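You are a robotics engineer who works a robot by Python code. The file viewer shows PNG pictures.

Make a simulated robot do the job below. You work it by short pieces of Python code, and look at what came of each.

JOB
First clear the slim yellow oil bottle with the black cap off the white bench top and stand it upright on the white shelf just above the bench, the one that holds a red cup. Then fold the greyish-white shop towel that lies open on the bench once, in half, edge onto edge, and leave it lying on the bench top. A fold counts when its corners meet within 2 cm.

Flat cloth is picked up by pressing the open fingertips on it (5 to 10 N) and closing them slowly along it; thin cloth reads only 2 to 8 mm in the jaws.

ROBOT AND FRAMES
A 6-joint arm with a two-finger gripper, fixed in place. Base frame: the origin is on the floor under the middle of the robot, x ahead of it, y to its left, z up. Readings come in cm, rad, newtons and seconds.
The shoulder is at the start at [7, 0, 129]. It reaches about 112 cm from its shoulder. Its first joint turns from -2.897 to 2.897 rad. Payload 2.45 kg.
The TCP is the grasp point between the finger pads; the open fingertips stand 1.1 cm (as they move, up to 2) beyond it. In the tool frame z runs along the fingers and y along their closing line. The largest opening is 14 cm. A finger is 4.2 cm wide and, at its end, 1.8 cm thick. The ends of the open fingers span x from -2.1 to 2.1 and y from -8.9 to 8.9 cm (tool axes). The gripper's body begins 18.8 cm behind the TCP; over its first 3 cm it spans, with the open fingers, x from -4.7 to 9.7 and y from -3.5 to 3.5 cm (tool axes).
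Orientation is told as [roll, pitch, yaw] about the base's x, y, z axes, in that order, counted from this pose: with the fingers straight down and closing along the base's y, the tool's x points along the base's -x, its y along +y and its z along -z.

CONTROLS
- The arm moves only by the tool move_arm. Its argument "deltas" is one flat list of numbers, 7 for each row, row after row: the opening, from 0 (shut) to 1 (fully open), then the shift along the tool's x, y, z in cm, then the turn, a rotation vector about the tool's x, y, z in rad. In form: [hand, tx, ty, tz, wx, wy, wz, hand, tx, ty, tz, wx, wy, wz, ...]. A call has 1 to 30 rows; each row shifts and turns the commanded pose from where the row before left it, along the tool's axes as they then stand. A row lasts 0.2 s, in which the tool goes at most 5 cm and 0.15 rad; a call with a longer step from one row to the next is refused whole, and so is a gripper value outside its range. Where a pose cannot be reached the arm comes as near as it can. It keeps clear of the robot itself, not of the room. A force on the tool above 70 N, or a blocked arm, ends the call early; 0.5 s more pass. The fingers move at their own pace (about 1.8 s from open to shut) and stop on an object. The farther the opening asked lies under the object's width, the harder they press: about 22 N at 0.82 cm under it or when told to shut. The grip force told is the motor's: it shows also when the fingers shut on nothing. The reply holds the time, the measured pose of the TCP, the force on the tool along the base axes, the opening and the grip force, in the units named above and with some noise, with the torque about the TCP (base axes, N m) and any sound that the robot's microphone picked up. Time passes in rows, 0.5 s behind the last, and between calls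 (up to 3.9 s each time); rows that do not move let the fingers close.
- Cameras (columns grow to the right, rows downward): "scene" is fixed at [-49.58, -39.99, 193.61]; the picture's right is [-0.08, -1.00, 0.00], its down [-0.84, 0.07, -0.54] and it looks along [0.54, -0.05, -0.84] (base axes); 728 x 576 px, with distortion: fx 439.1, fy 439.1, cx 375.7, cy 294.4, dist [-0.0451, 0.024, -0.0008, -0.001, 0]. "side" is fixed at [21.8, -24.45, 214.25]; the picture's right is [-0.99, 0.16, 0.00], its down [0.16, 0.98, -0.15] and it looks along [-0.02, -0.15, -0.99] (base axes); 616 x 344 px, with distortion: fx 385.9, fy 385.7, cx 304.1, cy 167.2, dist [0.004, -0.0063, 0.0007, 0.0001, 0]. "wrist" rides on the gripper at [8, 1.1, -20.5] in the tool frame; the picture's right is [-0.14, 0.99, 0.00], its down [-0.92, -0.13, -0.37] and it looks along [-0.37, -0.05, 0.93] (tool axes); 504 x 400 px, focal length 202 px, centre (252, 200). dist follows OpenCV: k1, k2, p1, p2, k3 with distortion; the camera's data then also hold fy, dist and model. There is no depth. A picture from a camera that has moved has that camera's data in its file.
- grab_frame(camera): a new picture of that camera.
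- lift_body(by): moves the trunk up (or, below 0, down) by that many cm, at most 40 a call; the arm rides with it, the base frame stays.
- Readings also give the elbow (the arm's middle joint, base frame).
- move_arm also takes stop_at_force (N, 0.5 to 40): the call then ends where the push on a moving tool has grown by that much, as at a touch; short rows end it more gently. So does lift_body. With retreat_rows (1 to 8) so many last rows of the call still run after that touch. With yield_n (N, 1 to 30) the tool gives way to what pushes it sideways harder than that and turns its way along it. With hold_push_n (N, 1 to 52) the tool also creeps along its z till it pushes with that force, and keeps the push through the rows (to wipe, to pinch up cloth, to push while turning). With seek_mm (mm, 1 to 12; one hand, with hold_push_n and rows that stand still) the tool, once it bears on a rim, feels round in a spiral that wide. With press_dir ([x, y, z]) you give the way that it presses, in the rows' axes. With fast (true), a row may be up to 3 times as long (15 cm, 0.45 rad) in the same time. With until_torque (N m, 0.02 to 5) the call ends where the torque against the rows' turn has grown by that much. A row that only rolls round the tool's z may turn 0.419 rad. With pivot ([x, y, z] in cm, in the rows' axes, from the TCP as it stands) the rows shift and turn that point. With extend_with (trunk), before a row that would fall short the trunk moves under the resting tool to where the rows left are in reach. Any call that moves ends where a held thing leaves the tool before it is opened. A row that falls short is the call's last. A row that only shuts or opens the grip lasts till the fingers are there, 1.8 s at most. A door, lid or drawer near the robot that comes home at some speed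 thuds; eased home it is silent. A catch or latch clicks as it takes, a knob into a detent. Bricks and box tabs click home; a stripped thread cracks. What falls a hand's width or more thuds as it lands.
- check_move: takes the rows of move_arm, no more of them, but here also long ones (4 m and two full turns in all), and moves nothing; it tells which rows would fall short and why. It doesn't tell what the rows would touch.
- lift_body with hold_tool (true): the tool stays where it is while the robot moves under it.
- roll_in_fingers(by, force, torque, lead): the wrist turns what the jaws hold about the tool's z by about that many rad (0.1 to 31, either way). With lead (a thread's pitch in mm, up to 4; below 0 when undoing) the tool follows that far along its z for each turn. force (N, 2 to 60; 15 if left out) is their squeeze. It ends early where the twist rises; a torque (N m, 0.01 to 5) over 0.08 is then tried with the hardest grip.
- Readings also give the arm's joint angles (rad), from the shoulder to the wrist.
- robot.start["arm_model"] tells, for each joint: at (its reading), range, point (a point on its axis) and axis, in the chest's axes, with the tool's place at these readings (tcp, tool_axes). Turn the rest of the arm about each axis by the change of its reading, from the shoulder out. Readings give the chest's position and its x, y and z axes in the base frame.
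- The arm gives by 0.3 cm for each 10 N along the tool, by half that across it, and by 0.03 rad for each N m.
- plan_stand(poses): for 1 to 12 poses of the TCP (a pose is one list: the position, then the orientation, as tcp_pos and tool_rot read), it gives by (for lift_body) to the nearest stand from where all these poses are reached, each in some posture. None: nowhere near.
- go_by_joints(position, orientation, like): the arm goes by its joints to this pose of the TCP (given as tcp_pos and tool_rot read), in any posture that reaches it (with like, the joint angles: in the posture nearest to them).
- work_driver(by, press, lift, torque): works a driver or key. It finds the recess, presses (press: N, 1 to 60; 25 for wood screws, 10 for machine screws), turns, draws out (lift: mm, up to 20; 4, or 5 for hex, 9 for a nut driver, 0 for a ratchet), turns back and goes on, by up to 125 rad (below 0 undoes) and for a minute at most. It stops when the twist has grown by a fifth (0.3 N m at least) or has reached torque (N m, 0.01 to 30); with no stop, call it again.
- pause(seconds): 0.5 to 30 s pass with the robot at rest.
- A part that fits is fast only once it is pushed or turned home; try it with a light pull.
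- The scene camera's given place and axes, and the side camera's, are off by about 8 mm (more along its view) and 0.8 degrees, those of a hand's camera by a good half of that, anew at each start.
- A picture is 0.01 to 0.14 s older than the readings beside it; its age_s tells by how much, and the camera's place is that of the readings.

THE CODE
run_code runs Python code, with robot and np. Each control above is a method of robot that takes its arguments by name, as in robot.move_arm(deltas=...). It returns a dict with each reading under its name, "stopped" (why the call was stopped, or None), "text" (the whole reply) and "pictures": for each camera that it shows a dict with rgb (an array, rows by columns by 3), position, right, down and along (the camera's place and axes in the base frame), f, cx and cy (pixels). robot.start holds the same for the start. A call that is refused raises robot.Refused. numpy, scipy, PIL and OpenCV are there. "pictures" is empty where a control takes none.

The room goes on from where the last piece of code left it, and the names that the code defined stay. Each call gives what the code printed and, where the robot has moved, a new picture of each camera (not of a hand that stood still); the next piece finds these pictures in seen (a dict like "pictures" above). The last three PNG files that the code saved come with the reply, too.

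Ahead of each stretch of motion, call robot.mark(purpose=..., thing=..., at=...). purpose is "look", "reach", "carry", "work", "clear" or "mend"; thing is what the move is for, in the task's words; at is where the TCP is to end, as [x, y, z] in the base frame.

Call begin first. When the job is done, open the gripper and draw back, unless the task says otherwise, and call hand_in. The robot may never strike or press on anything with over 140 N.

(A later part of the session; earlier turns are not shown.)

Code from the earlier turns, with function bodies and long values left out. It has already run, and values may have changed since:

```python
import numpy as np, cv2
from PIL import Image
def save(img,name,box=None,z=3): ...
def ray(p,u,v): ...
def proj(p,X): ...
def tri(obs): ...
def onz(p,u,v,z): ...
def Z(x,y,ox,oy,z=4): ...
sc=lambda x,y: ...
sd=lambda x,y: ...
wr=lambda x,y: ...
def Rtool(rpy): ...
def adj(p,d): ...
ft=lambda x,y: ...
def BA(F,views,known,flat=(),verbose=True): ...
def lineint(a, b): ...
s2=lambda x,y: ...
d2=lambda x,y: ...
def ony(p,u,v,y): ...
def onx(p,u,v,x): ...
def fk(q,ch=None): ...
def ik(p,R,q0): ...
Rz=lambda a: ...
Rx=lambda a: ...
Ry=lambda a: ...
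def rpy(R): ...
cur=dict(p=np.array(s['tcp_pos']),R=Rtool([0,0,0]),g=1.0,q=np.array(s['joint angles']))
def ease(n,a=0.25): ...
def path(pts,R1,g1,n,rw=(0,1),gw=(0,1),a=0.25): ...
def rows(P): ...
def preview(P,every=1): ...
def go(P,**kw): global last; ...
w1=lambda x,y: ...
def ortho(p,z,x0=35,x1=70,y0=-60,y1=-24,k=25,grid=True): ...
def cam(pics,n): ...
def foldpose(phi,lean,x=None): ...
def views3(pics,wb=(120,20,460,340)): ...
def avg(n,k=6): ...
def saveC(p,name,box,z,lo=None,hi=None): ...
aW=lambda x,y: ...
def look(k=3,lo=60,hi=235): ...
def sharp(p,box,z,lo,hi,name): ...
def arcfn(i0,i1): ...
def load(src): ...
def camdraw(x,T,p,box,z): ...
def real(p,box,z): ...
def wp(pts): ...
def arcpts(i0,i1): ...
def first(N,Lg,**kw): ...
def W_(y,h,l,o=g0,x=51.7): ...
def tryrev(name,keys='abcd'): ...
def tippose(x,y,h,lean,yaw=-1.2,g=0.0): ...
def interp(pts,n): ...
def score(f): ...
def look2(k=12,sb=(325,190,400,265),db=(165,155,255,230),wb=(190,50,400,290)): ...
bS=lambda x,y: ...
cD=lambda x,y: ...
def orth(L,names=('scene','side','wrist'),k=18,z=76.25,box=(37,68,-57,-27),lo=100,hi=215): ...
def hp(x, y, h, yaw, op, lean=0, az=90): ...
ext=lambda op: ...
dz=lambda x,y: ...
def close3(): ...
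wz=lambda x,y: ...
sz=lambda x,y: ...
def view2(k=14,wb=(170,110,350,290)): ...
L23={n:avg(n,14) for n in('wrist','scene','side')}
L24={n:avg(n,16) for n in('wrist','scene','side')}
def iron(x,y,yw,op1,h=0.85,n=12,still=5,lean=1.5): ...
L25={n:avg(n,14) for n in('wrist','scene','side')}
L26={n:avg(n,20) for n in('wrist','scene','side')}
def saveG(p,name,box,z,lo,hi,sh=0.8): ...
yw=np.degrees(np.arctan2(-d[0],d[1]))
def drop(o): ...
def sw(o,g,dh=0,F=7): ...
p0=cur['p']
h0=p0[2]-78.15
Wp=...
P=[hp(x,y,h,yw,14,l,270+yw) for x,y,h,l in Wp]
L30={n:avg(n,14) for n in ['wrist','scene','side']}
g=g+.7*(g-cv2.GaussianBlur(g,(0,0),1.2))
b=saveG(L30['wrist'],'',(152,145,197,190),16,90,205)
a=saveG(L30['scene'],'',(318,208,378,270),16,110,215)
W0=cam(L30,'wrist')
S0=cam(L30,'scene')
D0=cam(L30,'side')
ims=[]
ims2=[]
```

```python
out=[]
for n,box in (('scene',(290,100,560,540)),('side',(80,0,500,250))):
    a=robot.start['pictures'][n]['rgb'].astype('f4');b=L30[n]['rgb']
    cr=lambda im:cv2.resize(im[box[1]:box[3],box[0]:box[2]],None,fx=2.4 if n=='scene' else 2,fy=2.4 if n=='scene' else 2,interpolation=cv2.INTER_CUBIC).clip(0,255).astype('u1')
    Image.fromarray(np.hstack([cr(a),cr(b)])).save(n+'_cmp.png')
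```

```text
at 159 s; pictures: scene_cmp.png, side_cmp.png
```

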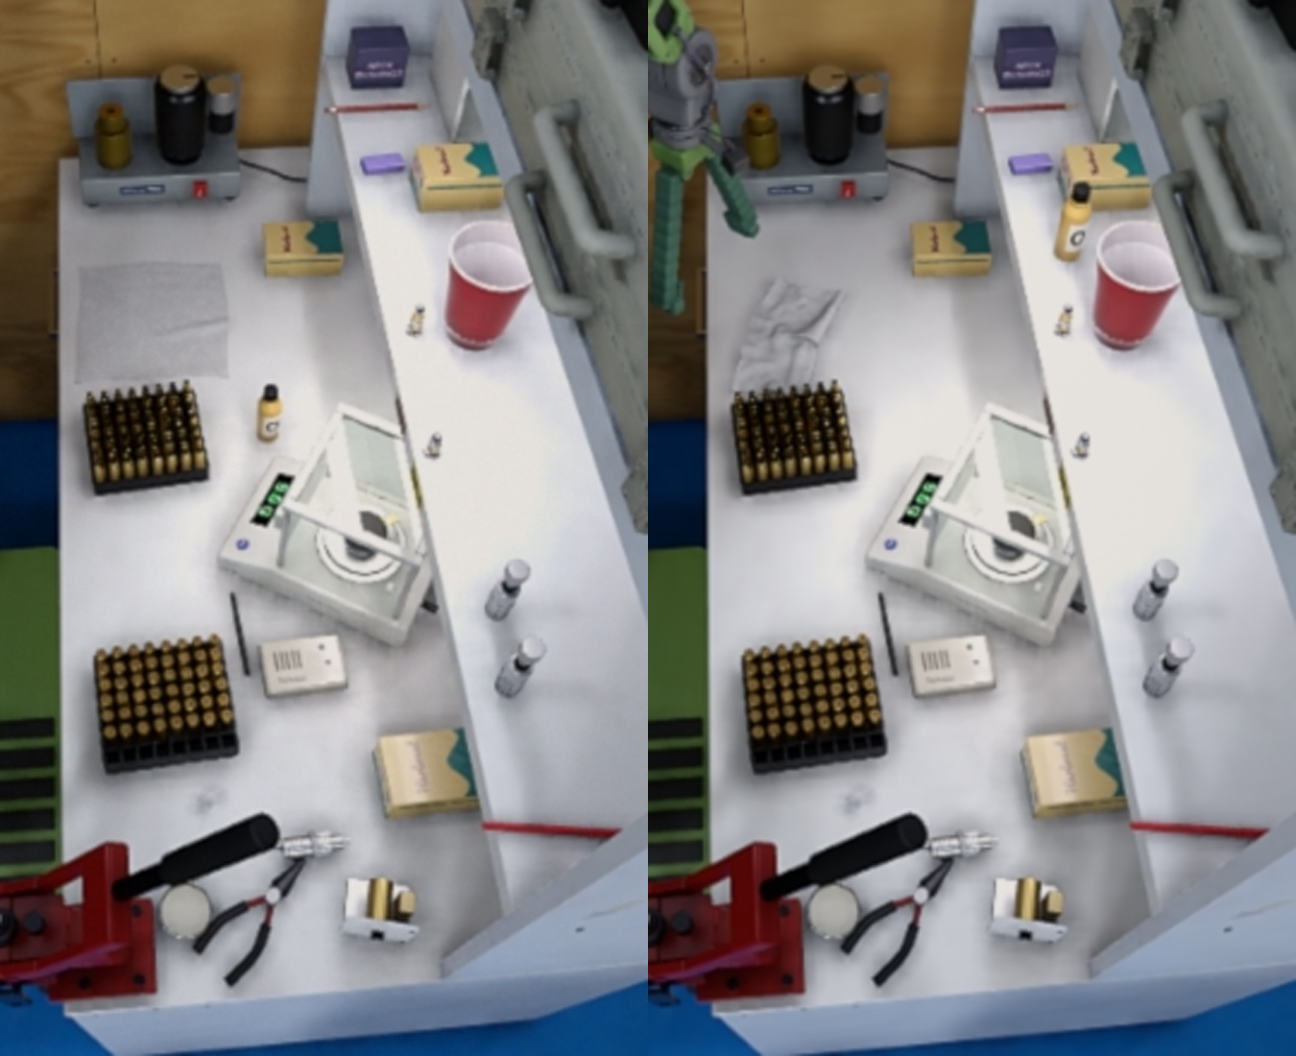

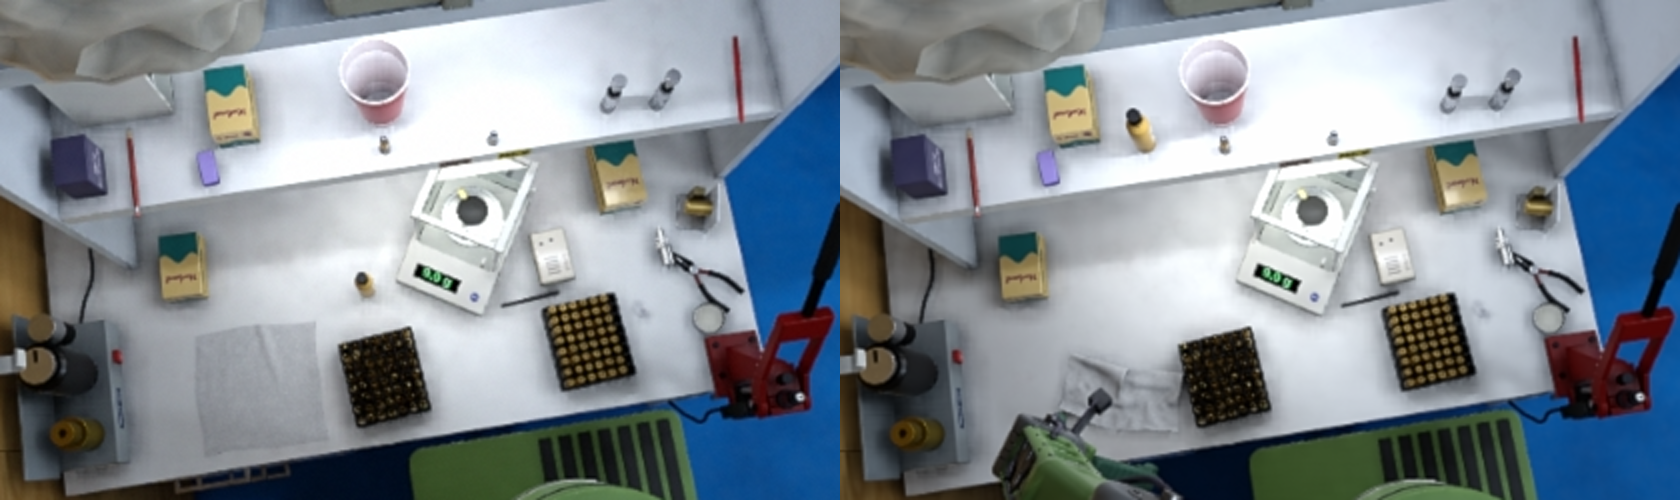

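Request:
hand_in()

```text
Handed in.
```

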